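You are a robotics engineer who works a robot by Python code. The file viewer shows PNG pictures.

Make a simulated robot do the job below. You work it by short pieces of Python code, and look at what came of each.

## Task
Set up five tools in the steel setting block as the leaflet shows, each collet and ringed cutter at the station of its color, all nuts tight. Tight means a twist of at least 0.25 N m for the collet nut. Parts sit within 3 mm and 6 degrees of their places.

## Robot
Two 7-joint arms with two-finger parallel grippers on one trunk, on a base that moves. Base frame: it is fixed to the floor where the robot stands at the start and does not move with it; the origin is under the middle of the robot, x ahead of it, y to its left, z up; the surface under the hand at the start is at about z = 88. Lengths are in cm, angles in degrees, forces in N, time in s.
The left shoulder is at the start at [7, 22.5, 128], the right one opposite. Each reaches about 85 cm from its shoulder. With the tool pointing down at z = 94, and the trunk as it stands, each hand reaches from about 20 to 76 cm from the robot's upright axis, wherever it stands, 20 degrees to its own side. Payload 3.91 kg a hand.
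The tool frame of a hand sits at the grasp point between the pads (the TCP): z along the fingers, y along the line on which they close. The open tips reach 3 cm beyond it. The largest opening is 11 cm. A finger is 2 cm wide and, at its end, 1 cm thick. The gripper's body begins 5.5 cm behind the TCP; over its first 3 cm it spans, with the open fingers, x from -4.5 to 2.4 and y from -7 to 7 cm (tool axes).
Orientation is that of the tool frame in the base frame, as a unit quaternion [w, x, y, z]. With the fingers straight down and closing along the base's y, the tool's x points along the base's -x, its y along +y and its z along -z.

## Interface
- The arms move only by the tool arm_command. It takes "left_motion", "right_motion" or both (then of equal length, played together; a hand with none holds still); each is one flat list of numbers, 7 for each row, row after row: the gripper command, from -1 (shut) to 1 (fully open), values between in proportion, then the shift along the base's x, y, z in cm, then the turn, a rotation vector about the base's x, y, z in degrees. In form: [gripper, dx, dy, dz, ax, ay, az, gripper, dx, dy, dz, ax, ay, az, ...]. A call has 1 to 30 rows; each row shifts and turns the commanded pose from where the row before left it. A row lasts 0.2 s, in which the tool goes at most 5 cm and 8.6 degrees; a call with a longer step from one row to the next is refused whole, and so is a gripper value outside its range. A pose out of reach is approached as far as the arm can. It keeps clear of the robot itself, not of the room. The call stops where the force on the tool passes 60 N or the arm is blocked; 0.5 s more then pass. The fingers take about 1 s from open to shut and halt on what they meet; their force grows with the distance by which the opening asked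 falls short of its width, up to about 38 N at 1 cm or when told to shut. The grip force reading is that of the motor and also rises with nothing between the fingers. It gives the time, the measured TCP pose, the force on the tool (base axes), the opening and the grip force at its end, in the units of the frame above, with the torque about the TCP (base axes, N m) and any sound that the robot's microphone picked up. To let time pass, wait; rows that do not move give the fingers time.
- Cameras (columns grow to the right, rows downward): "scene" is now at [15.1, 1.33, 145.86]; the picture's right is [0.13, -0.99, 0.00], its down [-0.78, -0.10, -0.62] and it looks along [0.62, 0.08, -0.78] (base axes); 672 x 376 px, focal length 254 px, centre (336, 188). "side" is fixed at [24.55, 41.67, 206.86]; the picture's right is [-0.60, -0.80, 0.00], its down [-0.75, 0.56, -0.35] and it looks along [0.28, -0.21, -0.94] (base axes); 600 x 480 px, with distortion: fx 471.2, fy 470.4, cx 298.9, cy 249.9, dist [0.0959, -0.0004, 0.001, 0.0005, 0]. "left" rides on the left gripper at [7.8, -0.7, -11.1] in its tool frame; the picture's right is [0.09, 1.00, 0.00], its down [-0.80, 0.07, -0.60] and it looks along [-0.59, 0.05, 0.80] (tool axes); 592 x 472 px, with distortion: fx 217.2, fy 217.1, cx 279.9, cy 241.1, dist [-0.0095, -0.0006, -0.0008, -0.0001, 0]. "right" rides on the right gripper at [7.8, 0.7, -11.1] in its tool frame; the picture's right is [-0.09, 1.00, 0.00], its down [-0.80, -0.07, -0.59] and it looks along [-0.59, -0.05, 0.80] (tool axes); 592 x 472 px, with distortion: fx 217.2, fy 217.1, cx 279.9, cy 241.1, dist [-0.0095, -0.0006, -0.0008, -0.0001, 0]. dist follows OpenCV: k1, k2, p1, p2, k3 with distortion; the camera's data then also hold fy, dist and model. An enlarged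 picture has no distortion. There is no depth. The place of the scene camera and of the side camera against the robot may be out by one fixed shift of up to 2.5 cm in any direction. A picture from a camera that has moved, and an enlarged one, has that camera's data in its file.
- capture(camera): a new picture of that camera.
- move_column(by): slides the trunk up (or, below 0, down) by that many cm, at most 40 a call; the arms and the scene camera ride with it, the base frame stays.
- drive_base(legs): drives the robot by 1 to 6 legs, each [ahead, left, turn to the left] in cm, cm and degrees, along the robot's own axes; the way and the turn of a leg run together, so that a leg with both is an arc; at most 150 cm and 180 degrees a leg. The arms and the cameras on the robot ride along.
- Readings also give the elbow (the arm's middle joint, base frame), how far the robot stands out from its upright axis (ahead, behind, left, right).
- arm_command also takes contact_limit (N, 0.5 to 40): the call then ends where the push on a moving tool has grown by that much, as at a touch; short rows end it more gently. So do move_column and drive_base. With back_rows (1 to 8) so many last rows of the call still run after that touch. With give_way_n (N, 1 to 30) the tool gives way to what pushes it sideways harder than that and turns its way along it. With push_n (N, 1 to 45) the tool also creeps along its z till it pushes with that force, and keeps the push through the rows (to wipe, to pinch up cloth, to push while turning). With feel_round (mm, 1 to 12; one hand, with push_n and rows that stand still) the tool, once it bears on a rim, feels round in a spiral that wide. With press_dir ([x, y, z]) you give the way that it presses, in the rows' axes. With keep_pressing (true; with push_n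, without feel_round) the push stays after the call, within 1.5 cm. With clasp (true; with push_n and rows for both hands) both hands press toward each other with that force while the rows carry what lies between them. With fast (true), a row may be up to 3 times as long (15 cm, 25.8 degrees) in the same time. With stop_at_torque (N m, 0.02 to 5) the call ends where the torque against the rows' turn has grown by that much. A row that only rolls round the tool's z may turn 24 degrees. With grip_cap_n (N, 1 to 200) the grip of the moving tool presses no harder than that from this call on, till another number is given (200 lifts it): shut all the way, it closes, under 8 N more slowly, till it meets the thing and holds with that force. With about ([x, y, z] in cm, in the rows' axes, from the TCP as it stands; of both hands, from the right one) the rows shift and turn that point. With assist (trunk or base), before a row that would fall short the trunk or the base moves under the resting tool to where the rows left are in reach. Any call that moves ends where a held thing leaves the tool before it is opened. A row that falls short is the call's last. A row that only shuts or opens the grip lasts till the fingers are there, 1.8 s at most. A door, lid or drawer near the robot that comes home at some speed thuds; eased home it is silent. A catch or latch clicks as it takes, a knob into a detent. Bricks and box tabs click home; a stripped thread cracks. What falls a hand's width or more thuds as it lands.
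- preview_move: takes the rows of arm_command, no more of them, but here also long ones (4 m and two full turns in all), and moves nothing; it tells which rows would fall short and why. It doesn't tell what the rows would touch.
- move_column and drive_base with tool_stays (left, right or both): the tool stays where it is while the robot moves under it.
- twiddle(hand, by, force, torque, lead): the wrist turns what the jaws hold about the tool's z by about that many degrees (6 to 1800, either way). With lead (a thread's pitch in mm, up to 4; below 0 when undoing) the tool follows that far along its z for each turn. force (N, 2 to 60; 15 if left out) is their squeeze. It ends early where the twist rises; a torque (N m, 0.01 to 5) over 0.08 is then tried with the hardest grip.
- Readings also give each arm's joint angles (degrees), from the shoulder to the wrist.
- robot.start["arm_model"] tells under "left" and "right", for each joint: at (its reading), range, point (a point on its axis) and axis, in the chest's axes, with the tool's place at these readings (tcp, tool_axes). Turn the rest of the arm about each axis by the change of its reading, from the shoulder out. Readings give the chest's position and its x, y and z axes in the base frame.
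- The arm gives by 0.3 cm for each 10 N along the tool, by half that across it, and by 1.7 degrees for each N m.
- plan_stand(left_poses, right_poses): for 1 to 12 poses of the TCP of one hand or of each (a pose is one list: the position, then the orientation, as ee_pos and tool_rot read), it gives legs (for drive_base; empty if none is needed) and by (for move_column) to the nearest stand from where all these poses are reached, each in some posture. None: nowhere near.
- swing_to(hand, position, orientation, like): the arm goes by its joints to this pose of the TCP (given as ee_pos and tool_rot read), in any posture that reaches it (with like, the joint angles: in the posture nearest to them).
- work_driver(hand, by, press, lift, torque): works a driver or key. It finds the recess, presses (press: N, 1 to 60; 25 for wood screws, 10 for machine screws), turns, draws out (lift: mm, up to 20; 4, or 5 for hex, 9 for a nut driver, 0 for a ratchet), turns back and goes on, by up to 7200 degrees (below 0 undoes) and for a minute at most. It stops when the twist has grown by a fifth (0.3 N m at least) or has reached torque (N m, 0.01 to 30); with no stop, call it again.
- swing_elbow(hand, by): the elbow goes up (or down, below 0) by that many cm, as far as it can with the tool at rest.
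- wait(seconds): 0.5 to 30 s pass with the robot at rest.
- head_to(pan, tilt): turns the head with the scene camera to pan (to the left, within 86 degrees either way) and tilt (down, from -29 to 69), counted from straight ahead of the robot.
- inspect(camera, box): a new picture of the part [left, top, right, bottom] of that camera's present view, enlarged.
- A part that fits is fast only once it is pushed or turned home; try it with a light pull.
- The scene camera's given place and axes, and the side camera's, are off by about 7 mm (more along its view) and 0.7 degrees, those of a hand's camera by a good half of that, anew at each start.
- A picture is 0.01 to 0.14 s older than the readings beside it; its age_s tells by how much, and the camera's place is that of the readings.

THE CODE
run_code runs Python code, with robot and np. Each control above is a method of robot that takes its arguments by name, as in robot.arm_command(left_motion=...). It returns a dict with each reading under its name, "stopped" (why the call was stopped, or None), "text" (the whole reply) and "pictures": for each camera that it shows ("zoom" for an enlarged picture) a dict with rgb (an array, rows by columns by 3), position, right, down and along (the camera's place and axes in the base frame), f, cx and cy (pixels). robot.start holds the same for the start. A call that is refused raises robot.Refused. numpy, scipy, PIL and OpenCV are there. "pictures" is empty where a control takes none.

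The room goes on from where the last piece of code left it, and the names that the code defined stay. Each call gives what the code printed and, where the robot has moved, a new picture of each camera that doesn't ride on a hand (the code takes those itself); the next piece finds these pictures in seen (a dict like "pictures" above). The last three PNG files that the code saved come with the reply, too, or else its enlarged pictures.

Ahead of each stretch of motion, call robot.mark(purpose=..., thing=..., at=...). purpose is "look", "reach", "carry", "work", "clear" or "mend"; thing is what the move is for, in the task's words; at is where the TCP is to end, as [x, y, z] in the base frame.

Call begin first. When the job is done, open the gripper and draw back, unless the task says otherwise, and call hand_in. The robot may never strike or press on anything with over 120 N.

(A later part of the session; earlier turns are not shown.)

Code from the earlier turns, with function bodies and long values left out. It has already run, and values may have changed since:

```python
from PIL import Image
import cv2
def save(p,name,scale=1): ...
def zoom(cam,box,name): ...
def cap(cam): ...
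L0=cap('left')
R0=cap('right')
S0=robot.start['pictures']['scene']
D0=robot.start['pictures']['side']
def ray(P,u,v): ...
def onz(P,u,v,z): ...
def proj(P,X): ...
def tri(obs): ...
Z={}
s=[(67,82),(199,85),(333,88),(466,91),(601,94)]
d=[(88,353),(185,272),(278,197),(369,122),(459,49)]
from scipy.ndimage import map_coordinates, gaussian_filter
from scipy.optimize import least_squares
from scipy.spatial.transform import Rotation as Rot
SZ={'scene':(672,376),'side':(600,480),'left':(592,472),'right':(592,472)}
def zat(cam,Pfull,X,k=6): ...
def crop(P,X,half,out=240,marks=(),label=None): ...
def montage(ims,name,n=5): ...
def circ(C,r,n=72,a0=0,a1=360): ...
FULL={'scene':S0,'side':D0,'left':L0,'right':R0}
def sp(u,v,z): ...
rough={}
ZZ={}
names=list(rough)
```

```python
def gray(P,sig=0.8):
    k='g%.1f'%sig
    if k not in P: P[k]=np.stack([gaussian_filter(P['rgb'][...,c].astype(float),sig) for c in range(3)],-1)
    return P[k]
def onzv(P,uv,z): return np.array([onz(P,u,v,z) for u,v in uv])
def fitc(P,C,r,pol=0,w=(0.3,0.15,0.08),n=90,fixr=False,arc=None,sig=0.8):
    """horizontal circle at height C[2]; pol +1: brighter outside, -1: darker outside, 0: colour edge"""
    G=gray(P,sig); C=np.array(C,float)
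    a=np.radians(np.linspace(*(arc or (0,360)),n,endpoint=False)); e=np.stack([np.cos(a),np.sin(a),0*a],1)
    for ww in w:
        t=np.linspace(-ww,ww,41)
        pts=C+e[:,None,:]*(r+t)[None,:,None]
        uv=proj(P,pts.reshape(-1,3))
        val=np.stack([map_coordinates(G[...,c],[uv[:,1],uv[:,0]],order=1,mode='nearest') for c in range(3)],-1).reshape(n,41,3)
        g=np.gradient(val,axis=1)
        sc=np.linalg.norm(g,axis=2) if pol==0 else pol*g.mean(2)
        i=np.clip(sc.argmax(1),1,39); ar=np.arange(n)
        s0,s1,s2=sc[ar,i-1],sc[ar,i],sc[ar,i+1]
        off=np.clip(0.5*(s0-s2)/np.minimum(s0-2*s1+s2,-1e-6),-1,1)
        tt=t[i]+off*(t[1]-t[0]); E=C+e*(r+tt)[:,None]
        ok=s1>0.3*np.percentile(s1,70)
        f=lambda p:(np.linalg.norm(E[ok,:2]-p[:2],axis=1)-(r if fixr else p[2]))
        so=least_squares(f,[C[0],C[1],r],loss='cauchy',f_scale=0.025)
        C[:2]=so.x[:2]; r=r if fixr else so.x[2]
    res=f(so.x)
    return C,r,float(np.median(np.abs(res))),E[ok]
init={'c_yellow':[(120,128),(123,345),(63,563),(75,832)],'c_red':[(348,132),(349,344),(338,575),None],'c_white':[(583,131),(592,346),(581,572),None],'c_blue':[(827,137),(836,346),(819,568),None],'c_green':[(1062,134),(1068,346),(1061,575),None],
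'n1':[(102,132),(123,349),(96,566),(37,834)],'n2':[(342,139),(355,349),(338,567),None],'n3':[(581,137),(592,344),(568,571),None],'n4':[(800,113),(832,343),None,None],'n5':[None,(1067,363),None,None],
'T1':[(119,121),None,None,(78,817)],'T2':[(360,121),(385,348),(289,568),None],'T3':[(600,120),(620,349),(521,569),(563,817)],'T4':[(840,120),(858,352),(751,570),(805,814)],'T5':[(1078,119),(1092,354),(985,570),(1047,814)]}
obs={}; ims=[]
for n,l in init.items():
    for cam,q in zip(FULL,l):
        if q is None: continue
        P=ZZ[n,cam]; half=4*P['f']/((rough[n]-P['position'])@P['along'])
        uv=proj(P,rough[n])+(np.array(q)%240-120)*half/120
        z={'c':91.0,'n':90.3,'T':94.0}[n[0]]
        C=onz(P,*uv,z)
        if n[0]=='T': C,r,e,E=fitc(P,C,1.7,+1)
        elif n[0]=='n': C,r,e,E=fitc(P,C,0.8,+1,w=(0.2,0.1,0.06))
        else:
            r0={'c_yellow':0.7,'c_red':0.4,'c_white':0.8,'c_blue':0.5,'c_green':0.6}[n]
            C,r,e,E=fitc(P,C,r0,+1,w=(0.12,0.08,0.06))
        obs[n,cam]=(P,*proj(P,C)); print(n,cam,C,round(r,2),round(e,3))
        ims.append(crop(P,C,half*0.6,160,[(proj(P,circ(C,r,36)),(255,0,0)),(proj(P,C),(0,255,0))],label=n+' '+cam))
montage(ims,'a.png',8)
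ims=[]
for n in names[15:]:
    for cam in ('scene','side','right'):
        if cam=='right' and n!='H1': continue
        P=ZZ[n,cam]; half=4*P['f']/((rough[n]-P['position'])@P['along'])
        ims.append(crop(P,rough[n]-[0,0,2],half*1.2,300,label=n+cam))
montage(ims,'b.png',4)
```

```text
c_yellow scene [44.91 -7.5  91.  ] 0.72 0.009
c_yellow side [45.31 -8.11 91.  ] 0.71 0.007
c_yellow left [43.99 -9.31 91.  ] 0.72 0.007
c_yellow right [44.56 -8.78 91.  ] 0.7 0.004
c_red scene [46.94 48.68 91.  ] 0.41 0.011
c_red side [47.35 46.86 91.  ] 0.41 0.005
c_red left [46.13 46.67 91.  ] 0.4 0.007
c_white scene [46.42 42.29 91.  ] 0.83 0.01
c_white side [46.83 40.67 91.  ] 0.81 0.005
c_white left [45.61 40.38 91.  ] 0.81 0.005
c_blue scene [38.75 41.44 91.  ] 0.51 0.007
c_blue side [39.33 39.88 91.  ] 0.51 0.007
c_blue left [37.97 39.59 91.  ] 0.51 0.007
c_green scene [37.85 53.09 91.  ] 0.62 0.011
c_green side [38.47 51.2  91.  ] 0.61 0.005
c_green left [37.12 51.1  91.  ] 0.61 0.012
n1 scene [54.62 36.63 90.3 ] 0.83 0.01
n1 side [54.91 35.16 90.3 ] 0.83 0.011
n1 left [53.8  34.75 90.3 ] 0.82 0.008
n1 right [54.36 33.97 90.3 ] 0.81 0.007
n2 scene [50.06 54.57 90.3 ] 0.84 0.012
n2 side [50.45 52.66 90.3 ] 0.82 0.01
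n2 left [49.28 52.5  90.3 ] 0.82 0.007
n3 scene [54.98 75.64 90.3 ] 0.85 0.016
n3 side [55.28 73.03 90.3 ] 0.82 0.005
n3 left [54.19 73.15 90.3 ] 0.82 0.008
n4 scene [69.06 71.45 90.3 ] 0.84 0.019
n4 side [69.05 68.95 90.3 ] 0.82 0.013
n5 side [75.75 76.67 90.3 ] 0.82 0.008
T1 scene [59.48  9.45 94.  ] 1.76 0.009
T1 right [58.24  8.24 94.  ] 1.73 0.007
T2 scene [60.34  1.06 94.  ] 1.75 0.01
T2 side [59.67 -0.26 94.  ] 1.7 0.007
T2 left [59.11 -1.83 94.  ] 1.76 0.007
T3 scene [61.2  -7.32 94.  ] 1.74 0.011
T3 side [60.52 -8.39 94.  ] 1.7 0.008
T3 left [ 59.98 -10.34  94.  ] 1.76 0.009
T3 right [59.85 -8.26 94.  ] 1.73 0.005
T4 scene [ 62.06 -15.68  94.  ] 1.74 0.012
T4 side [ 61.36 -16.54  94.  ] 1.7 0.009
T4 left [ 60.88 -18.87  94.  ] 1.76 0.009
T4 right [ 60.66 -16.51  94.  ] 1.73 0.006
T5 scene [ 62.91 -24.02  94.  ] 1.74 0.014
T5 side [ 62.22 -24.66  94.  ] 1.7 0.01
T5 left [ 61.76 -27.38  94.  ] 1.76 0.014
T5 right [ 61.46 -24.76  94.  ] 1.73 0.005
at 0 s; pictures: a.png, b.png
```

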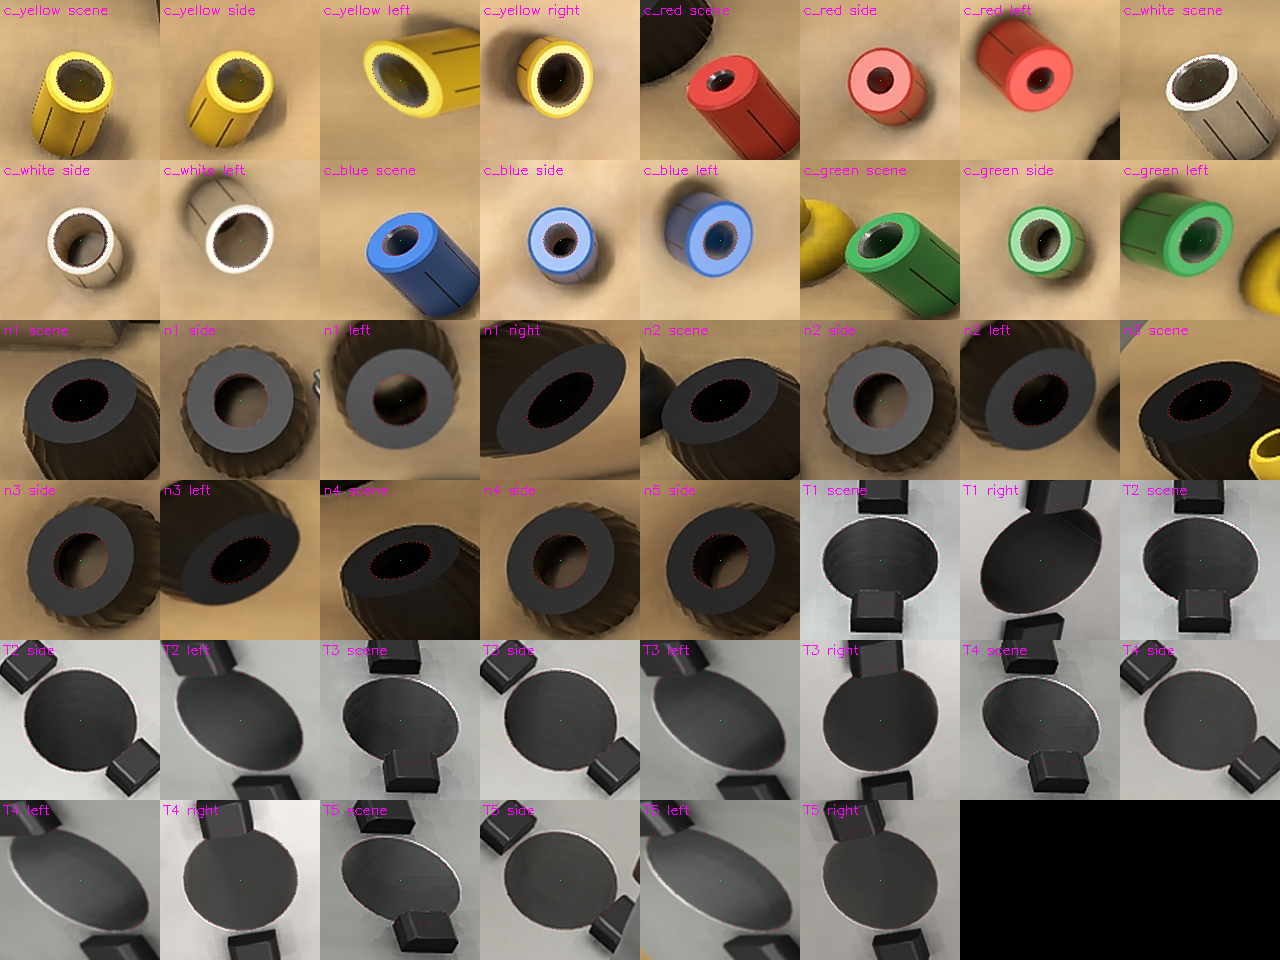

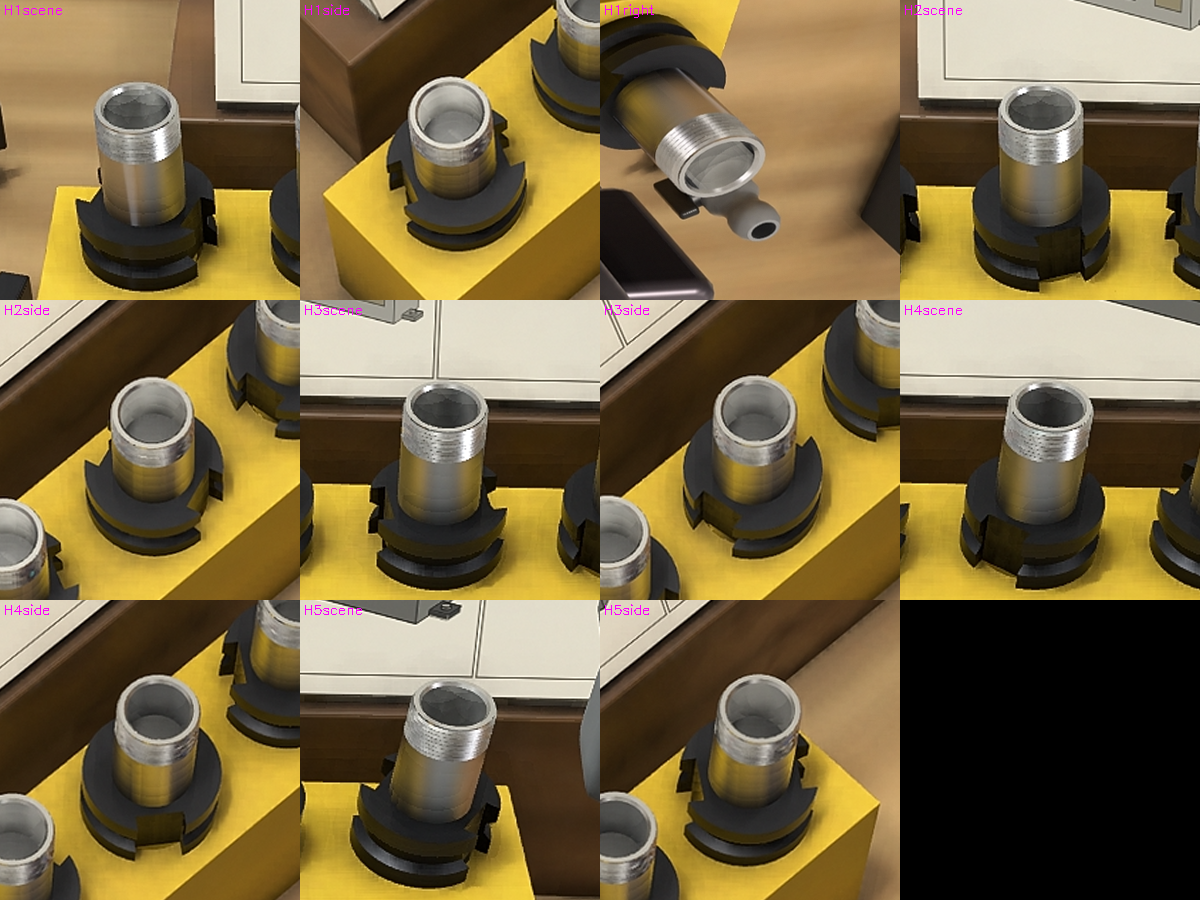

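```python
hin={('H1','scene'):(136,106),('H1','side'):(451,108),('H1','right'):(720,166),('H2','scene'):(1041,110),('H2','side'):(152,408),('H3','scene'):(446,407),('H3','side'):(755,407),('H4','scene'):(1050,406),('H4','side'):(158,705),('H5','scene'):(452,705),('H5','side'):(759,705)}
ims=[]
for (n,cam),q in hin.items():
    P=ZZ[n,cam]; half=1.2*4*P['f']/((rough[n]-P['position'])@P['along'])
    uv=proj(P,rough[n]-[0,0,2])+(np.array(q)%300-150)*half/150
    C=onz(P,*uv,101.5)
    C,r,e,E=fitc(P,C,1.1,+1,w=(0.1,0.07,0.05))
    obs[n,cam]=(P,*proj(P,C)); print(n,cam,C,round(r,2),round(e,3))
    ims.append(crop(P,C,half*0.4,200,[(proj(P,circ(C,r,36)),(255,0,0)),(proj(P,C),(0,255,0))],label=n+' '+cam))
montage(ims,'a.png',6)
def corr(P,dp,dr):
    # correction in the camera's own axes
    Q=dict(P); R=np.stack([P['right'],P['down'],P['along']],1)
    U,_,Vt=np.linalg.svd(R); R=U@Vt
    R2=R@Rot.from_rotvec(np.radians(dr)).as_matrix()
    Q['position']=np.array(P['position'])+R@dp; Q['right'],Q['down'],Q['along']=R2.T
    return Q
cams=list(FULL); pn=sorted({n for n,c in obs})
def unpack(x):
    cc={c:x[6*i:6*i+6] for i,c in enumerate(cams)}
    pts={n:x[24+3*i:27+3*i] for i,n in enumerate(pn)}
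    return cc,pts
def resid(x):
    cc,pts=unpack(x); r=[]
    for (n,c),(P,u,v) in obs.items():
        Q=corr(P,cc[c][:3],cc[c][3:]); r+=list((proj(Q,pts[n])-[u,v])/1.0)
    for c in cams:
        sp_,sr=(1.5,0.5) if c in('scene','side') else (0.25,0.3)
        r+=list(cc[c][:3]/sp_)+list(cc[c][3:]/sr)
    for pre in 'cnTH':
        zs=np.array([pts[n][2] for n in pn if n[0]==pre]); r+=list((zs-zs.mean())/0.02)
    return np.array(r)
x0=np.concatenate([np.zeros(24)]+[rough[n] for n in pn])
so=least_squares(resid,x0,loss='soft_l1',f_scale=2)
cc,pts=unpack(so.x)
print(cc); 
for n in pn: print(n,pts[n])
print(np.sqrt(np.mean(so.fun[:2*len(obs)]**2)),np.abs(so.fun[:2*len(obs)]).max())
def tool2base(r,h):
    q=r[h+'_tool_rot']; return np.array(r[h+'_ee_pos'],float),Rot.from_quat([q[1],q[2],q[3],q[0]]).as_matrix()
ims=[]; FT0={}
for h in ('left','right'):
    p,R=tool2base(robot.start,h)
    for sgn in (-1,1):
        X=p+R@np.array([0,sgn*5.5,2.0]); P=zat(h,FULL[h],X,6); FT0[h,sgn]=P
        mk=[p+R@np.array([a,sgn*b,c]) for a in(-1,1) for b in (5.5,6.5) for c in (3,0)]
        ims.append(crop(P,X,230,460,[(proj(P,mk),(255,0,0))],label=h+str(sgn)))
montage(ims,'b.png',2)
```

```text
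H1 scene [ 70.25  16.67 101.5 ] 1.13 0.01
H1 side [ 70.21  15.69 101.5 ] 1.12 0.007
H1 right [ 69.11  14.28 101.5 ] 1.01 0.017
H2 scene [ 70.81  10.1  101.5 ] 1.06 0.021
H2 side [ 70.88   9.28 101.5 ] 1.12 0.006
H3 scene [ 71.44   3.63 101.5 ] 1.04 0.017
H3 side [ 71.54   2.86 101.5 ] 1.12 0.008
H4 scene [ 72.08  -2.86 101.5 ] 1.04 0.017
H4 side [ 72.22  -3.55 101.5 ] 1.12 0.01
H5 scene [ 72.74  -9.34 101.5 ] 1.04 0.017
H5 side [ 72.89  -9.98 101.5 ] 1.12 0.008
{'scene': array([0.55, 0.83, 0.26, 0.03, 0.61, 0.02]), 'side': array([ 0.6 ,  0.13, -0.56, -0.18,  0.18,  0.03]), 'left': array([ 0.  , -0.11,  0.68, -0.05,  0.07,  0.05]), 'right': array([-0.  ,  0.14, -0.63,  0.16,  0.15, -0.24])}
H1 [ 69.35  15.17 101.23]
H2 [ 70.01   8.7  101.22]
H3 [ 70.66   2.26 101.22]
H4 [ 71.33  -4.19 101.22]
H5 [ 72.   -10.64 101.22]
T1 [57.36  7.81 95.42]
T2 [58.19 -0.23 95.42]
T3 [59.01 -8.3  95.42]
T4 [ 59.85 -16.36  95.42]
T5 [ 60.67 -24.41  95.42]
c_blue [38.27 39.52 90.98]
c_green [37.43 50.89 90.98]
c_red [46.32 46.52 90.98]
c_white [45.8  40.31 90.98]
c_yellow [44.21 -8.66 90.98]
n1 [53.93 34.77 90.22]
n2 [49.46 52.33 90.21]
n3 [54.32 72.78 90.22]
n4 [68.13 68.64 90.22]
n5 [74.84 76.36 90.22]
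0.180297759120452 0.850580377310223
at 0 s; pictures: a.png, b.png
```

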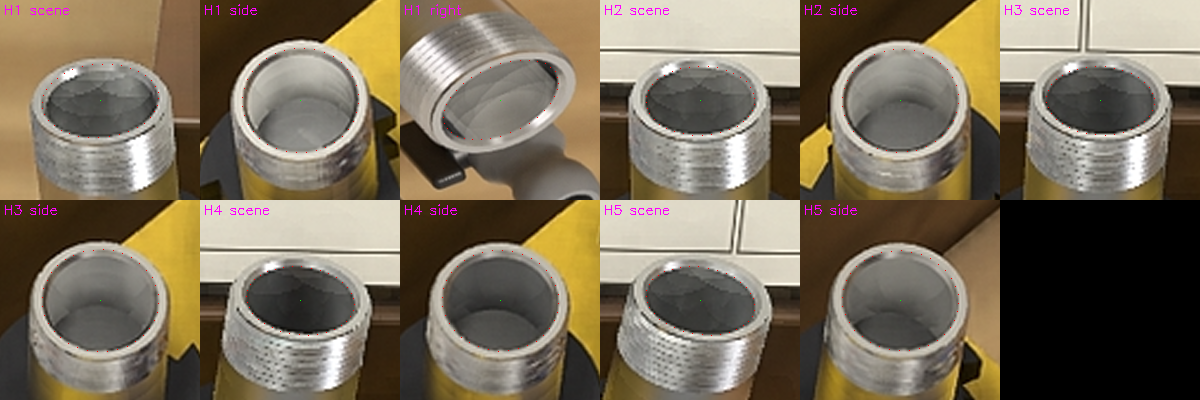

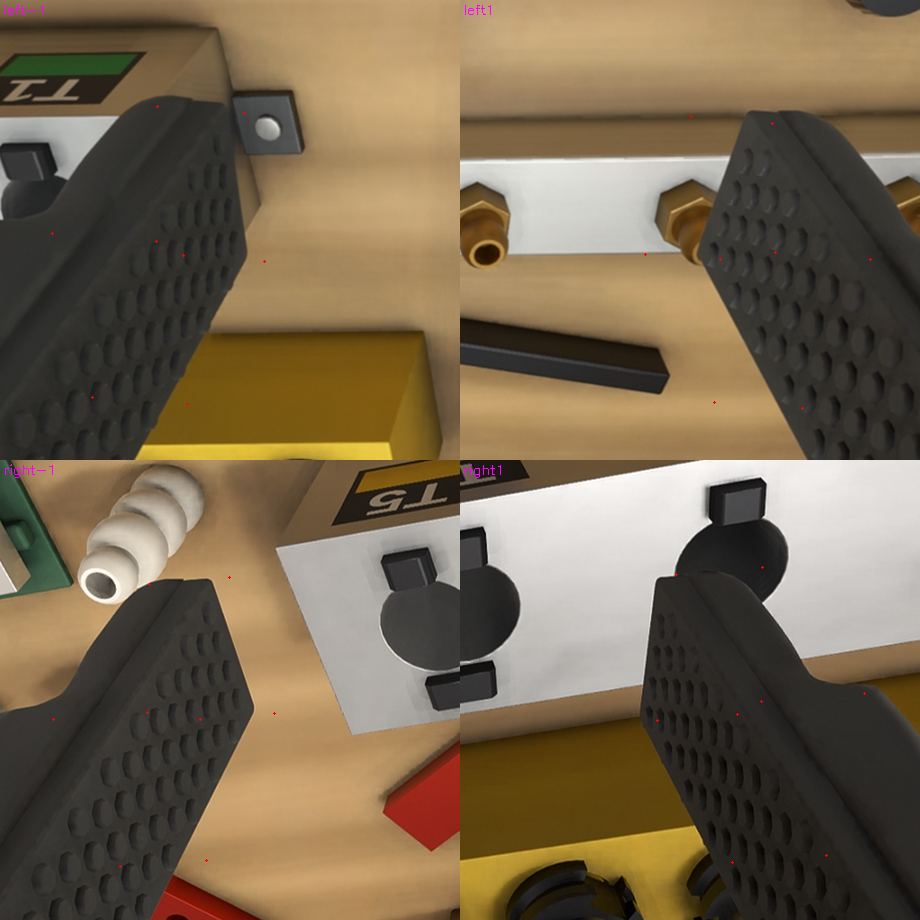

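```python
FOBS=[]  # (hand,P,u,v,toolpos,toolR,opening,sgn,xs)
fc={('left',-1):((224,103),(246,257)),('left',1):((290,112),(240,254)),('right',-1):((210,120),(254,249)),('right',1):((197,118),(181,252))}
for (h,sgn),qs in fc.items():
    p,R=tool2base(robot.start,h); P=FT0[h,sgn]; c0=proj(P,p+R@np.array([0,sgn*5.5,2.0]))
    for q,xs in zip(qs,(1,-1)):
        FOBS.append((h,P,*(c0+np.array(q)-230),p,R,11.0,sgn,xs))
OBS=[(n,c,P,u,v,0.7,'start_'+c) for (n,c),(P,u,v) in obs.items() if (n,c)!=('H1','right')]
CC=dict(cc); PT=dict(pts); FG=np.array([1.0,0,3.0]); VW={}
def BA(verbose=True,groups='cnTH'):
    global CC,PT,FG,VW
    pn=sorted({o[0] for o in OBS}); vn=sorted({o[6] for o in OBS if o[1]!='side' and o[6]!='start_scene'})
    def un(x):
        cc={c:x[6*i:6*i+6] for i,c in enumerate(cams)}; k=27+3*len(pn)
        return cc,x[24:27],{n:x[27+3*i:30+3*i] for i,n in enumerate(pn)},{n:x[k+6*i:k+6+6*i] for i,n in enumerate(vn)}
    def res(x):
        cc,fg,pts,vw=un(x); r=[]
        for n,c,P,u,v,s,w in OBS:
            e=cc[c]+vw.get(w,0)
            r+=list((proj(corr(P,e[:3],e[3:]),pts[n])-[u,v])/s)
        for h,P,u,v,p,R,op,sgn,xs in FOBS:
            X=p+R@np.array([xs*fg[0],sgn*(op/2+fg[1]),fg[2]])
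            r+=list((proj(corr(P,cc[h][:3],cc[h][3:]),X)-[u,v])/3.0)
        r+=list((fg-[1,0,3])/0.1)
        for c in cams:
            sp_,sr=(np.array([1.5,1.5,1.8]),0.5) if c in('scene','side') else (np.array([0.25,0.25,0.5]),0.3)
            r+=list(cc[c][:3]/sp_)+list(cc[c][3:]/sr)
        for w in vn: r+=list(vw[w][:3]/0.03)+list(vw[w][3:]/0.06)
        for pre in groups:
            zs=np.array([pts[n][2] for n in pn if n[0]==pre])
            if len(zs): r+=list((zs-zs.mean())/0.02)
        return np.array(r)
    x0=np.concatenate([CC[c] for c in cams]+[FG]+[PT[n] for n in pn]+[VW.get(w,np.zeros(6)) for w in vn])
    so=least_squares(res,x0,loss='soft_l1',f_scale=2,max_nfev=15)
    CC,FG,pts,VW=un(so.x); PT.update(pts)
    if verbose:
        for c in cams: print(c,CC[c])
        print('finger',FG)
        for n in pn: print(n,PT[n],end='; ')
        f=so.fun[:2*len(OBS)]; print('\nrms',np.sqrt(np.mean(f**2)),np.abs(f).max(), 'finger res',so.fun[2*len(OBS):2*len(OBS)+2*len(FOBS)]*3)
    return so
import time
t=time.time(); so=BA(); print(time.time()-t)
def cor(P,cam=None):
    cam=cam or P['cam']; return corr(P,CC[cam][:3],CC[cam][3:])
# top-down rectified views of the flange top
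def rect(P,C,half,out=400):
    g=np.linspace(half,-half,out); Y,X=np.meshgrid(g,g)
    pts=np.stack([C[0]+X,C[1]+Y,0*X+C[2]],-1).reshape(-1,3)
    uv=proj(P,pts).reshape(out,out,2).astype(np.float32)
    return cv2.remap(P['rgb'],uv[...,0],uv[...,1],cv2.INTER_CUBIC)
ims=[]
for cam in ('scene','side'):
    P=cor(ZZ['H2',cam]); C=PT['H2']
    mk=[(proj(P,circ(C-[0,0,dz],r,60)),col) for dz,r,col in ((0,1.3,(255,0,0)),(4,2.3,(0,255,0)),(5.8,2.3,(0,255,255)))]
    ims.append(crop(P,C-[0,0,3],130,600,mk))
montage(ims,'a.png',2)
```

```text
scene [0.61 0.72 0.85 0.01 0.58 0.06]
side [ 0.62 -0.32  0.52 -0.34  0.21  0.05]
left [-0.26 -0.1   1.02 -0.06  0.07  0.09]
right [ 0.19  0.12 -0.28  0.19  0.15 -0.18]
finger [0.96 0.09 2.98]
H1 [ 69.31  15.04 101.22]; H2 [ 69.94   8.64 101.21]; H3 [ 70.58   2.26 101.21]; H4 [ 71.23  -4.12 101.21]; H5 [ 71.88 -10.51 101.22]; T1 [57.38  7.77 95.5 ]; T2 [58.2 -0.2 95.5]; T3 [59.01 -8.18 95.5 ]; T4 [ 59.82 -16.15  95.51]; T5 [ 60.63 -24.13  95.51]; c_blue [38.5  39.2  91.11]; c_green [37.67 50.47 91.11]; c_red [46.48 46.13 91.11]; c_white [45.96 39.97 91.11]; c_yellow [44.35 -8.53 91.11]; n1 [54.   34.47 90.36]; n2 [49.6  51.89 90.35]; n3 [54.43 72.15 90.36]; n4 [68.09 68.04 90.36]; n5 [74.75 75.68 90.36]; 
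rms 0.22305400997169803 1.0001135322567378 finger res [-0.82  0.68 -0.92 -0.93  1.24  0.53 -0.01 -0.59  1.43 -1.84  0.79 -1.94 -0.33  0.33 -1.3   4.24]
6.686000108718872
at 0 s; pictures: a.png
```

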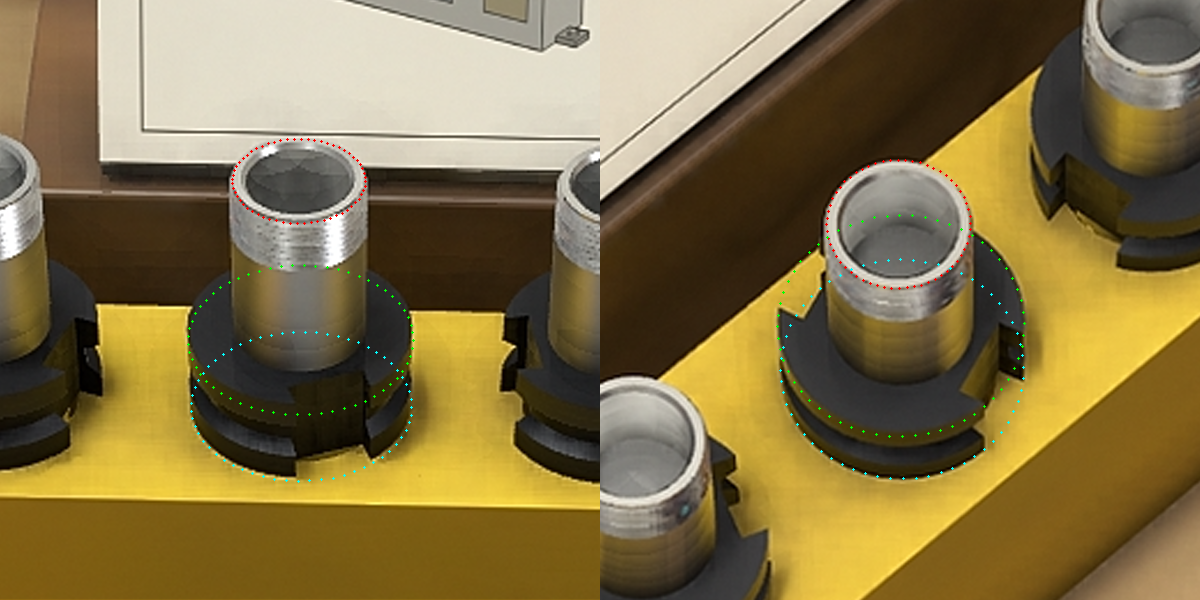

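```python
def gam(im,g=0.5): return (255*(im/255.)**g).astype(np.uint8)
ims=[]
for cam in ('scene','side'):
    for i in range(1,6):
        n='H%d'%i; P=cor(ZZ[n,cam]); C=PT[n]-[0,0,3.85]
        im=gam(rect(P,C,3,300),0.55)
        for a in range(0,360,10):
            r0=2.3; r1=2.9 if a%90==0 else (2.7 if a%30==0 else 2.5)
            f=lambda r:(int(round(149.5-r*50*np.sin(np.radians(a)))),int(round(149.5-r*50*np.cos(np.radians(a)))))
            cv2.line(im,f(r0),f(r1),(255,0,0),1)
        ims.append(im)
montage(ims,'a.png',5)
# leaflet corners
for a,b in (((316,5),(208,83)),((316,126),(270,187))):
    print(tri([(cor(S0,'scene'),*a),(cor(D0,'side'),*b)]))
print(tri([(cor(S0,'scene'),459.5,124),(cor(D0,'side'),375.5,97)]))
print('edge',[onz(cor(S0,'scene'),u,v,88) for u,v in ((24,253),(336,261),(670,268))])
ims=[]
for i in (2,3,4):
    ims.append(rect(cor(ZZ['T%d'%i,'side']),PT['T%d'%i]+[0,0,0.7],3.5,350))
montage(ims,'b.png',3)
```

```text
(array([ 90.81,  15.09, 122.88]), [0.04, 0.04])
(array([73.63, 13.05, 98.69]), [0.44, 0.44])
(array([ 78.99, -27.04,  98.79]), [0.62, 0.62])
edge [array([31.1 , 76.04, 88.  ]), array([38.37,  3.17, 88.  ]), array([ 46.39, -73.37,  88.  ])]
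at 0 s; pictures: a.png, b.png
```

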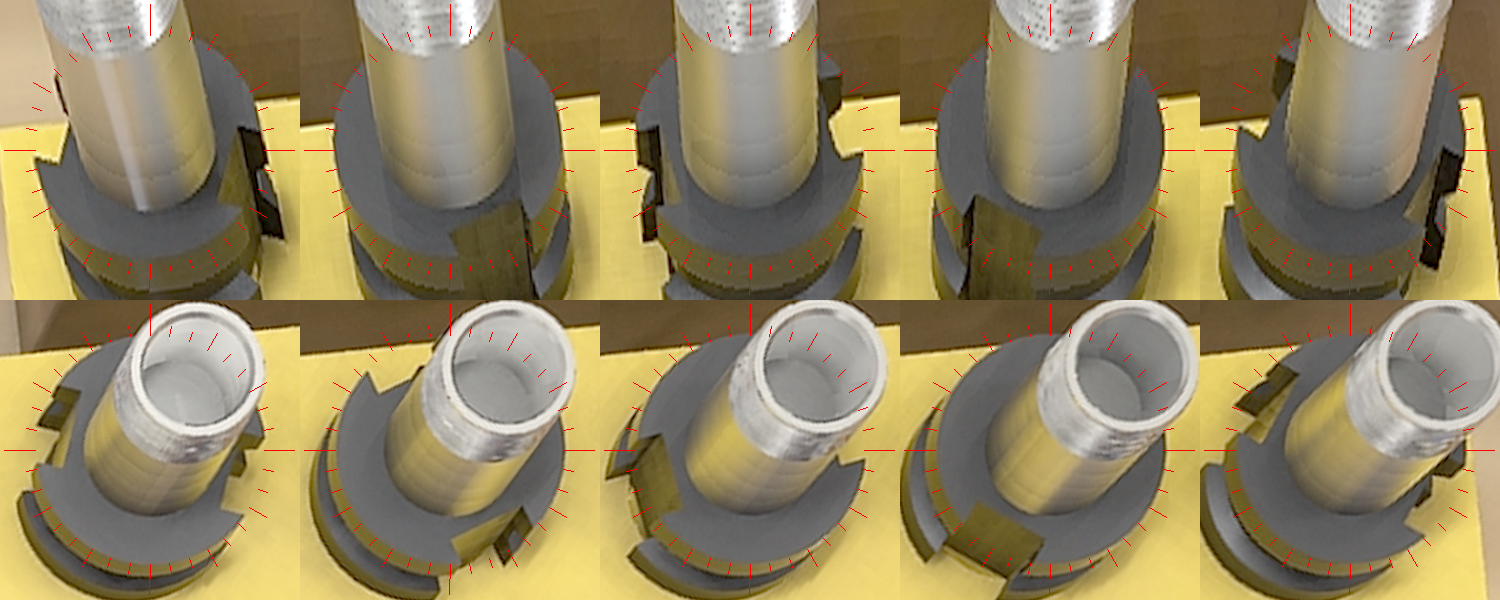

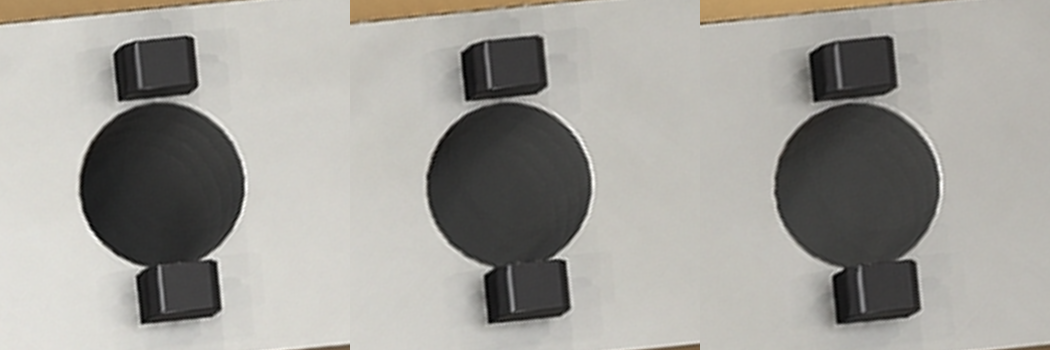

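```python
R0m=np.diag([-1.,1,-1])
def Ryaw(a): return Rot.from_euler('z',a,degrees=True).as_matrix()@R0m
def quat(R):
    q=Rot.from_matrix(R).as_quat(); return [float(q[3]),float(q[0]),float(q[1]),float(q[2])]
def pose(p,a): return [float(x) for x in p]+quat(Ryaw(a))
def xy(n,z): return np.array([PT[n][0],PT[n][1],z])
lp=[pose(xy('H1',101),30),pose(xy('H1',111),30),pose(xy('T1',101),-40),pose(xy('H2',101),6),pose(xy('H2',111),6),pose(xy('c_green',93),0),pose(xy('T4',104),0),pose(xy('T5',102),0),pose(xy('n3',91.5),0)]
rp=[pose(xy('H3',101),-30),pose(xy('H3',111),-30),pose(xy('T3',101),50),pose(xy('H5',101),6),pose(xy('T1',108),6),pose(xy('c_yellow',93),0)]
r=robot.plan_stand(left_poses=lp,right_poses=rp); print(r['text'])
r=robot.plan_stand(left_poses=[pose(xy('n5',91.5),0),pose(xy('n4',91.5),0),pose(xy('T1',102),0),pose(xy('T2',102),0)]); print(r['text'])
print(robot.start['text'][:1500])
```

```text
legs: None
by: None
legs: [[15.0, 22.5, 0.0], [0.0, 0.0, -30.0]]
by: 10.0
time: 0.0
left_ee_pos: [42.24, 28.14, 122.96]
left_tool_rot: [-0.001, 0.0, 1.0, 0.0]
left_force: [0.1, -0.4, 0.3]
left_moment: [0.01, 0.0, -0.01]
left_opening: 11.01
left_finger_force: 0.1
left_joint angles: [-16.2, 138.2, 34.5, 111.3, -78.5, 45.5, 138.2]
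left_elbow: [14.8, 41.52, 149.55]
right_ee_pos: [48.67, -15.18, 120.67]
right_tool_rot: [0.0, 0.0, 1.0, 0.001]
right_force: [0.0, 0.0, -0.1]
right_moment: [-0.01, 0.0, 0.03]
right_opening: 10.96
right_finger_force: 0.2
right_joint angles: [135.9, 28.8, -117.8, 95.8, -83.7, 38.5, 149.3]
right_elbow: [26.39, -35.61, 146.89]
trunk travel left (down, up): [-77.5, 16.5]
robot x, y, heading: [-0.2, -0.15, 0.0]
stands out: [53.7, 26.5, 49.8, 43.0]
chest position: [0.49, 0.13, 128.02]
chest axes: [[1.0, 0.0, -0.0037], [0.0, 1.0, -0.0005], [0.0037, 0.0005, 1.0]]
head pan, tilt: [7.5, 51.4]
at 0 s; pictures: scene, side
```

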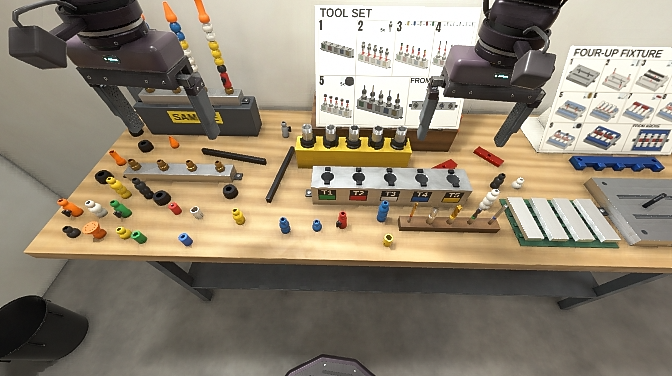

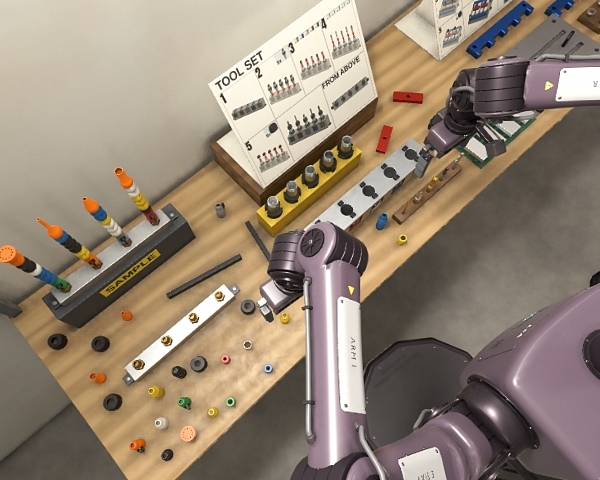

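```python
AM=robot.start['arm_model']
def rodr(a,t):
    a=np.array(a)/np.linalg.norm(a); K=np.array([[0,-a[2],a[1]],[a[2],0,-a[0]],[-a[1],a[0],0]]); return np.eye(3)+np.sin(t)*K+(1-np.cos(t))*K@K
def fk(h,q,full=False):
    m=AM[h]; R=np.eye(3); t=np.zeros(3); pts=[]
    for i in range(7):
        p=np.array(m['point'][i]); Ri=rodr(m['axis'][i],np.radians(q[i]-m['at'][i]))
        pts.append(R@p+t); t=t+R@(p-Ri@p); R=R@Ri
    p=R@np.array(m['tcp'])+t; Rt=R@np.array(m['tool_axes']).T
    return (p,Rt,pts) if full else (p,Rt)
def ik(h,p,R,chest,q0,yaw=0,margin=2):
    Rc=Rot.from_euler('z',yaw,degrees=True).as_matrix()
    pl=Rc.T@(np.array(p)-chest); Rl=Rc.T@R; rg=np.array(AM[h]['range']); lo=rg[:,0]+margin; hi=rg[:,1]-margin
    q0=np.clip(q0,lo+.1,hi-.1)
    def f(q):
        a,b=fk(h,q); return np.concatenate([a-pl,np.degrees(Rot.from_matrix(b@Rl.T).as_rotvec())*0.5,(q-q0)*0.002])
    s=least_squares(f,q0,bounds=(lo,hi),max_nfev=60); return s.x,np.linalg.norm(s.fun[:6])
for fwd in (0,10,13):
    ch=np.array([0.49+fwd,0.13,128.02]); print('fwd',fwd)
    for h,ps in (('left',lp),('right',rp)):
        for p in ps:
            q=p[3:]; R=Rot.from_quat([q[1],q[2],q[3],q[0]]).as_matrix()
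            qq,e=ik(h,p[:3],R,ch,np.array(AM[h]['at'])); print(h,np.array(p[:3]),np.round(qq),round(e,2))
```

```text
fwd 0
left [ 69.31  15.04 101.  ] [-64. 145.  50.  84. -52.  20. 170.] 13.51
left [ 69.31  15.04 111.  ] [-64. 145.  63.  80. -66.  20. 167.] 12.1
left [ 57.38   7.77 101.  ] [-64. 145.  56. 100. -56.  15. 116.] 10.16
left [ 69.94   8.64 101.  ] [-64. 145.  53.  89. -49.  17. 154.] 16.65
left [ 69.94   8.64 111.  ] [-64. 145.  65.  85. -62.  19. 150.] 15.22
left [37.67 50.47 93.  ] [-31. 111.  -4.  99. -51.  13. 109.] 0.0
left [ 59.82 -16.15 104.  ] [-64. 145.  65. 109. -45.  12. 169.] 25.99
left [ 60.63 -24.13 102.  ] [-64. 145.  64. 111. -39.  11. 170.] 32.54
left [54.43 72.15 91.5 ] [-64. 131.  -9.  55. -11.  43. 122.] 9.34
right [ 70.58   2.26 101.  ] [  92.  -21. -145.   14.  -62.   52.  170.] 5.5
right [ 70.58   2.26 111.  ] [ 104.  -21. -145.   19.  -67.   59.  170.] 5.67
right [ 59.01  -8.18 101.  ] [ 112.    4. -136.   69.  -55.   36.  107.] 0.0
right [ 71.88 -10.51 101.  ] [  95.   -9. -145.   21.  -61.   51.  128.] 3.7
right [ 57.38   7.77 108.  ] [ 114.  -20. -134.   47.  -64.   52.  155.] 0.0
right [44.35 -8.53 93.  ] [ 103.   21. -124.  102.  -59.    7.  169.] 0.0
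fwd 10
left [ 69.31  15.04 101.  ] [-64. 145.  53.  90. -60.  21. 170.] 8.02
left [ 69.31  15.04 111.  ] [-64. 145.  68.  86. -76.  21. 170.] 6.05
left [ 57.38   7.77 101.  ] [-64. 145.  59. 112. -61.  13. 125.] 5.95
left [ 69.94   8.64 101.  ] [-64. 145.  55.  97. -55.  16. 159.] 10.97
left [ 69.94   8.64 111.  ] [-64. 145.  69.  93. -71.  19. 155.] 9.54
left [37.67 50.47 93.  ] [-11. 124. -41. 116. -30.  11. 112.] 0.0
left [ 59.82 -16.15 104.  ] [-64. 145.  67. 115. -48.  13. 170.] 22.9
left [ 60.63 -24.13 102.  ] [-64. 145.  66. 117. -41.  10. 170.] 29.69
left [54.43 72.15 91.5 ] [-64. 125. -11.  55. -13.  46. 115.] 3.86
right [ 70.58   2.26 101.  ] [  98.  -16. -124.   32.  -76.   34.  170.] 0.0
right [ 70.58   2.26 111.  ] [ 110.  -18. -133.   34.  -78.   52.  170.] 0.0
right [ 59.01  -8.18 101.  ] [ 116.   17. -127.   96.  -59.   22.  117.] 0.0
right [ 71.88 -10.51 101.  ] [ 107.    5. -133.   57.  -62.   36.  139.] 0.0
right [ 57.38   7.77 108.  ] [ 116.   -5. -113.   78.  -71.   31.  167.] 0.0
right [44.35 -8.53 93.  ] [ 77.  35. -95. 117. -82. -14. 170.] 1.58
fwd 13
left [ 69.31  15.04 101.  ] [-64. 145.  53.  91. -62.  22. 170.] 6.92
left [ 69.31  15.04 111.  ] [-64. 145.  69.  88. -79.  22. 170.] 4.59
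left [ 57.38   7.77 101.  ] [-64. 145.  60. 116. -62.  12. 129.] 4.99
left [ 69.94   8.64 101.  ] [-64. 145.  56. 100. -56.  16. 162.] 9.46
left [ 69.94   8.64 111.  ] [-64. 145.  71.  96. -73.  19. 158.] 8.01
left [37.67 50.47 93.  ] [ -9. 127. -49. 120. -24.  10. 111.] 0.0
left [ 59.82 -16.15 104.  ] [-64. 145.  68. 117. -49.  13. 170.] 22.33
left [ 60.63 -24.13 102.  ] [-64. 145.  66. 119. -41.  10. 170.] 29.13
left [54.43 72.15 91.5 ] [-64. 123. -12.  55. -14.  46. 113.] 2.34
right [ 70.58   2.26 101.  ] [  95.   -8. -108.   42.  -82.   18.  170.] 0.71
right [ 70.58   2.26 111.  ] [ 111.  -14. -124.   41.  -82.   44.  170.] 1.3
right [ 59.01  -8.18 101.  ] [ 117.   20. -126.  103.  -59.   19.  121.] 0.0
right [ 71.88 -10.51 101.  ] [ 109.   10. -128.   68.  -64.   30.  143.] 0.0
right [ 57.38   7.77 108.  ] [ 113.   -2. -105.   84.  -76.   24.  170.] 0.0
right [44.35 -8.53 93.  ] [ 74.  38. -94. 122. -82. -16. 170.] 2.83
at 0 s; pictures: none, as the robot has not moved
```

```python
rng=np.random.default_rng(0)
def sols(h,p,R,ch,n=40,yaw=0):
    rg=np.array(AM[h]['range']); out=[]
    for k in range(n):
        q,e=ik(h,p,R,ch,rng.uniform(rg[:,0],rg[:,1]),yaw)
        if e<0.2: out.append(q)
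    return out
def marg(h,q):
    rg=np.array(AM[h]['range']); return np.minimum(q-rg[:,0],rg[:,1]-q).min()
ch=np.array([10.49,0.13,128.02])
t=time.time()
for h,p,a in (('left',xy('H1',101),6),('left',xy('T4',104),0),('left',xy('c_green',93),0),('right',xy('H5',101),6)):
    S=sols(h,p,Ryaw(a),ch,30); S.sort(key=lambda q:(q[1]>90,q[0])); print(h,p)
    for q in S: print('  ',np.round(q),round(marg(h,q)),fk(h,q,True)[2][3]+ch)
print(time.time()-t)
```

```text
left [ 69.31  15.04 101.  ]
   [  96.   20. -104.   63.  -82.   11.  139.] 2 [ 45.71  31.07 130.87]
   [  96.   20. -104.   63.  -82.   11.  139.] 2 [ 45.71  31.07 130.87]
   [  96.   20. -104.   63.  -82.   11.  139.] 2 [ 45.71  31.07 130.87]
   [ 114.   12. -139.   73.  -54.   35.  157.] 8 [ 44.6   27.7  138.84]
left [ 59.82 -16.15 104.  ]
left [37.67 50.47 93.  ]
   [ 82.  -2. 101. 110.  82. -11. 162.] 2 [ 46.72  23.71 123.63]
   [ 82.  -2. 101. 110.  82. -11. 162.] 2 [ 46.72  23.71 123.63]
   [130.  24. 133. 116.  23.  13. 137.] 14 [ 38.29  36.   144.52]
   [-34. 143. -42. 117.   0.  14. 127.] 4 [ 31.24  41.7  146.39]
   [ 13. 112. -52. 114. -48.   6. 104.] 30 [ 15.86  50.88 138.11]
   [ 52. 106. -79. 113. -63.  -0.  98.] 21 [ 12.16  51.93 132.29]
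   [ 57. 106. -83. 112. -65.  -1.  97.] 19 [ 11.86  51.97 131.65]
   [ 70. 106. -92. 112. -68.  -3.  96.] 16 [ 11.19  51.99 130.08]
   [  85.  106. -103.  111.  -73.   -5.   94.] 11 [ 10.51  51.92 128.17]
   [ 113.  110. -123.  110.  -82.  -11.   91.] 2 [  9.45  51.32 123.64]
right [ 71.88 -10.51 101.  ]
   [  43.   -9.   -6.   69.   -7. -113.   11.] 2 [ 38.67 -17.28 107.85]
   [  43.   -7.  -12.   69.    7. -113.    1.] 2 [ 38.86 -18.15 107.85]
   [  43.   -7.  -12.   69.    7. -113.    1.] 2 [ 38.86 -18.17 107.85]
   [  43.   -7.  -12.   69.    8. -113.    0.] 2 [ 38.89 -18.23 107.87]
   [  44.   -7.  -14.   69.   12. -113.   -2.] 2 [ 38.98 -18.42 107.93]
   [  96.    8. -107.   47.  -82.   15.  123.] 2 [ 46.9  -24.54 130.53]
17.218335390090942
at 0 s; pictures: none, as the robot has not moved
```

```python
def fkj(h,q):
    m=AM[h]; R=np.eye(3); t=np.zeros(3); P=[];A=[]
    for i in range(7):
        p=m['_p'][i]; a=m['_a'][i]; P.append(R@p+t); A.append(R@a)
        th=np.radians(q[i]-m['at'][i]); K=m['_K'][i]; Ri=np.eye(3)+np.sin(th)*K+(1-np.cos(th))*m['_K2'][i]
        t=t+R@(p-Ri@p); R=R@Ri
    p=R@m['_tcp']+t; P=np.array(P);A=np.array(A)
    return p,R@m['_T'],np.vstack([np.cross(A,p-P).T*np.pi/180,A.T*0.5]),P
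for h in AM:
    m=AM[h]; m['_p']=np.array(m['point']); m['_a']=np.array(m['axis'])/np.linalg.norm(m['axis'],axis=1)[:,None]
    m['_K']=[np.array([[0,-a[2],a[1]],[a[2],0,-a[0]],[-a[1],a[0],0]]) for a in m['_a']]; m['_K2']=[K@K for K in m['_K']]
    m['_tcp']=np.array(m['tcp']); m['_T']=np.array(m['tool_axes']).T; m['_rg']=np.array(m['range'])
def ik2(h,pl,Rl,q0,it=60):
    rg=AM[h]['_rg']; q=np.array(q0,float)
    for k in range(it):
        p,R,J,P=fkj(h,q)
        e=np.concatenate([pl-p,0.5*np.degrees(cv2.Rodrigues(Rl@R.T)[0].ravel())])
        dl=q-rg[:,0]; dh=rg[:,1]-q
        W=np.clip(np.minimum(dl,dh)/10,0.02,1)
        g=6*(np.exp(-dl/8)-np.exp(-dh/8)) if k<it-12 else np.zeros(7)
        Jw=J*W; Ji=(W[:,None])*(Jw.T@np.linalg.inv(Jw@Jw.T+1e-4*np.eye(6)))
        Jp=J.T@np.linalg.inv(J@J.T+1e-4*np.eye(6))
        dq=Ji@e+(np.eye(7)-Jp@J)@g
        dq*=min(1,12/max(1e-6,np.abs(dq).max())); q=np.clip(q+dq,rg[:,0]+.3,rg[:,1]-.3)
    return q,np.linalg.norm(e)
SEED={'left':[110,15,-130,70,-60,30,100],'right':[110,15,-130,70,-60,30,100]}
def reach(h,p,a,base=(10,0,0),cz=128.02,seed=None):
    Rc=Rot.from_euler('z',base[2],degrees=True).as_matrix(); ch=np.array([base[0],base[1],0])+Rc@np.array([0.6,0.2,cz])
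    q,e=ik2(h,Rc.T@(np.array(p)-ch),Rc.T@Ryaw(a),seed if seed is not None else SEED[h]); return q,e
t=time.time()
for h,ys in (('left',range(70,-26,-6)),('right',range(26,-60,-6))):
    for dz in (-36,-24,-16):
        print(h,'z rel',dz,'ys',list(ys))
        for x in (62,56,50,44,36,28):
            row=''
            for y in ys:
                q,e=reach(h,[x,y,128+dz],np.degrees(np.arctan2(y-(22 if h=='left' else -22),x))-30,(0,0,0))
                row+='%4d'%marg(h,q) if e<0.1 else '   .'
            print(x,row)
print(time.time()-t)
```

```text
left z rel -36 ys [70, 64, 58, 52, 46, 40, 34, 28, 22, 16, 10, 4, -2, -8, -14, -20]
62    .   .   .   .   8  18  19  20  20  20  19  14   0   .   .   .
56    .   .   3  19  19  20  21  21  21  22  22  22  15   1   .   .
50    .  11  18  18  19  19  20  21  21  22  23  23  22  11   .   .
44    8  17  17  16  16  17  18  20  21  22  23  24  24  15   4   .
36   16  14  12  12  12  13  15  17  20  21  22  24  25  16   6   .
28   11   9  10  10  10  10  11   7   6   8  12  18  23  13   5   .
left z rel -24 ys [70, 64, 58, 52, 46, 40, 34, 28, 22, 16, 10, 4, -2, -8, -14, -20]
62    .   .   .   .   7  10  12  13  15  16  16  15   4   .   .   .
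56    .   .   0   7   9  10  12  14  16  18  19  19  17   5   .   .
50    .   4   5   5   6   8  10  13  16  18  20  21  21  13   0   .
44    0   2   0   0   1   4   7  11  15  18  20  22  22  17   6   .
36    .   .   .   .   .   .   0   6  12  13  16  22  23  19   8   .
28   13  12  12  13  12   .   .   .   .   .   2   9  18  17   7   .
left z rel -16 ys [70, 64, 58, 52, 46, 40, 34, 28, 22, 16, 10, 4, -2, -8, -14, -20]
62    .   .   .   .   .   3   6   9  11  12  12  10   1   .   .   .
56    .   .   .   0   2   5   7  10  13  15  17  18  15   3   .   .
50    .   .   .   0   0   3   6   9  13  16  18  20  20  12   0   .
44    .   .   .   .   .   0   2   7  12  16  19  21  21  17   6   .
36    .   .   .   .   .   .   .   2  10  12  16  21  22  21  10   .
28    .   .   .   .   .   .   .   .   .   .   1   8  17  22  11   .
right z rel -36 ys [26, 20, 14, 8, 2, -4, -10, -16, -22, -28, -34, -40, -46, -52, -58]
62    .   .   .   .   0  14  15  15  15  16  16  16   7   .   .
56    .   .   .   2  14  12  10   9   9  10  12  14  16  17   1
50    .   .   0  12   8   6   4   3   4   4   6   9  12  16  17
44    .   .   6   6   2   0   0   0   0   0   1   3   7  11  16
36    .   .   4   0   .   .   .   .   .   .   .   0   3   8  12
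28    .   .   .   .   .   .   .   .   .   .   .   .   1   5   9
right z rel -24 ys [26, 20, 14, 8, 2, -4, -10, -16, -22, -28, -34, -40, -46, -52, -58]
62    .   .   .   .   4  12  12  11  11  11  10   9   6   .   .
56    .   .   .   6  10   7   5   5   5   6   9   9   8   7   .
50    .   .   1   6   3   0   0   0   0   0   2   6   5   5   5
44    .   .   5   0   .   .   .   .   .   .   .   0   1   0   0
36    .   .   .   .   .   .   .   .   .   .   .   .   .   .   .
28    .   .   .   .   .   .   .   .   .   .   .   .   .   .   3
right z rel -16 ys [26, 20, 14, 8, 2, -4, -10, -16, -22, -28, -34, -40, -46, -52, -58]
62    .   .   .   .   2  11  10  10   9   7   5   3   .   .   .
56    .   .   .   4  10   7   5   5   5   7   6   4   2   0   .
50    .   .   0   6   2   0   0   .   .   0   3   2   0   0   .
44    .   .   4   0   .   .   .   .   .   .   .   0   .   .   .
36    .   .   .   .   .   .   .   .   .   .   .   .   .   .   .
28    .   .   .   .   .   .   .   .   .   .   .   .   .   .   .
15.871458053588867
at 0 s; pictures: none, as the robot has not moved
```

```python
Z['s_cut']=zoom('scene',[392,180,504,243],'a.png'); Z['s_cut']['cam']='scene'
Z['r_cut']=zoom('right',[155,112,305,232],'b.png'); Z['r_cut']['cam']='right'
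Z['d_cut']=zoom('side',[380,150,480,230],'c.png'); Z['d_cut']['cam']='side'
```

```text
at 0 s; pictures: a.png, b.png, c.png
```

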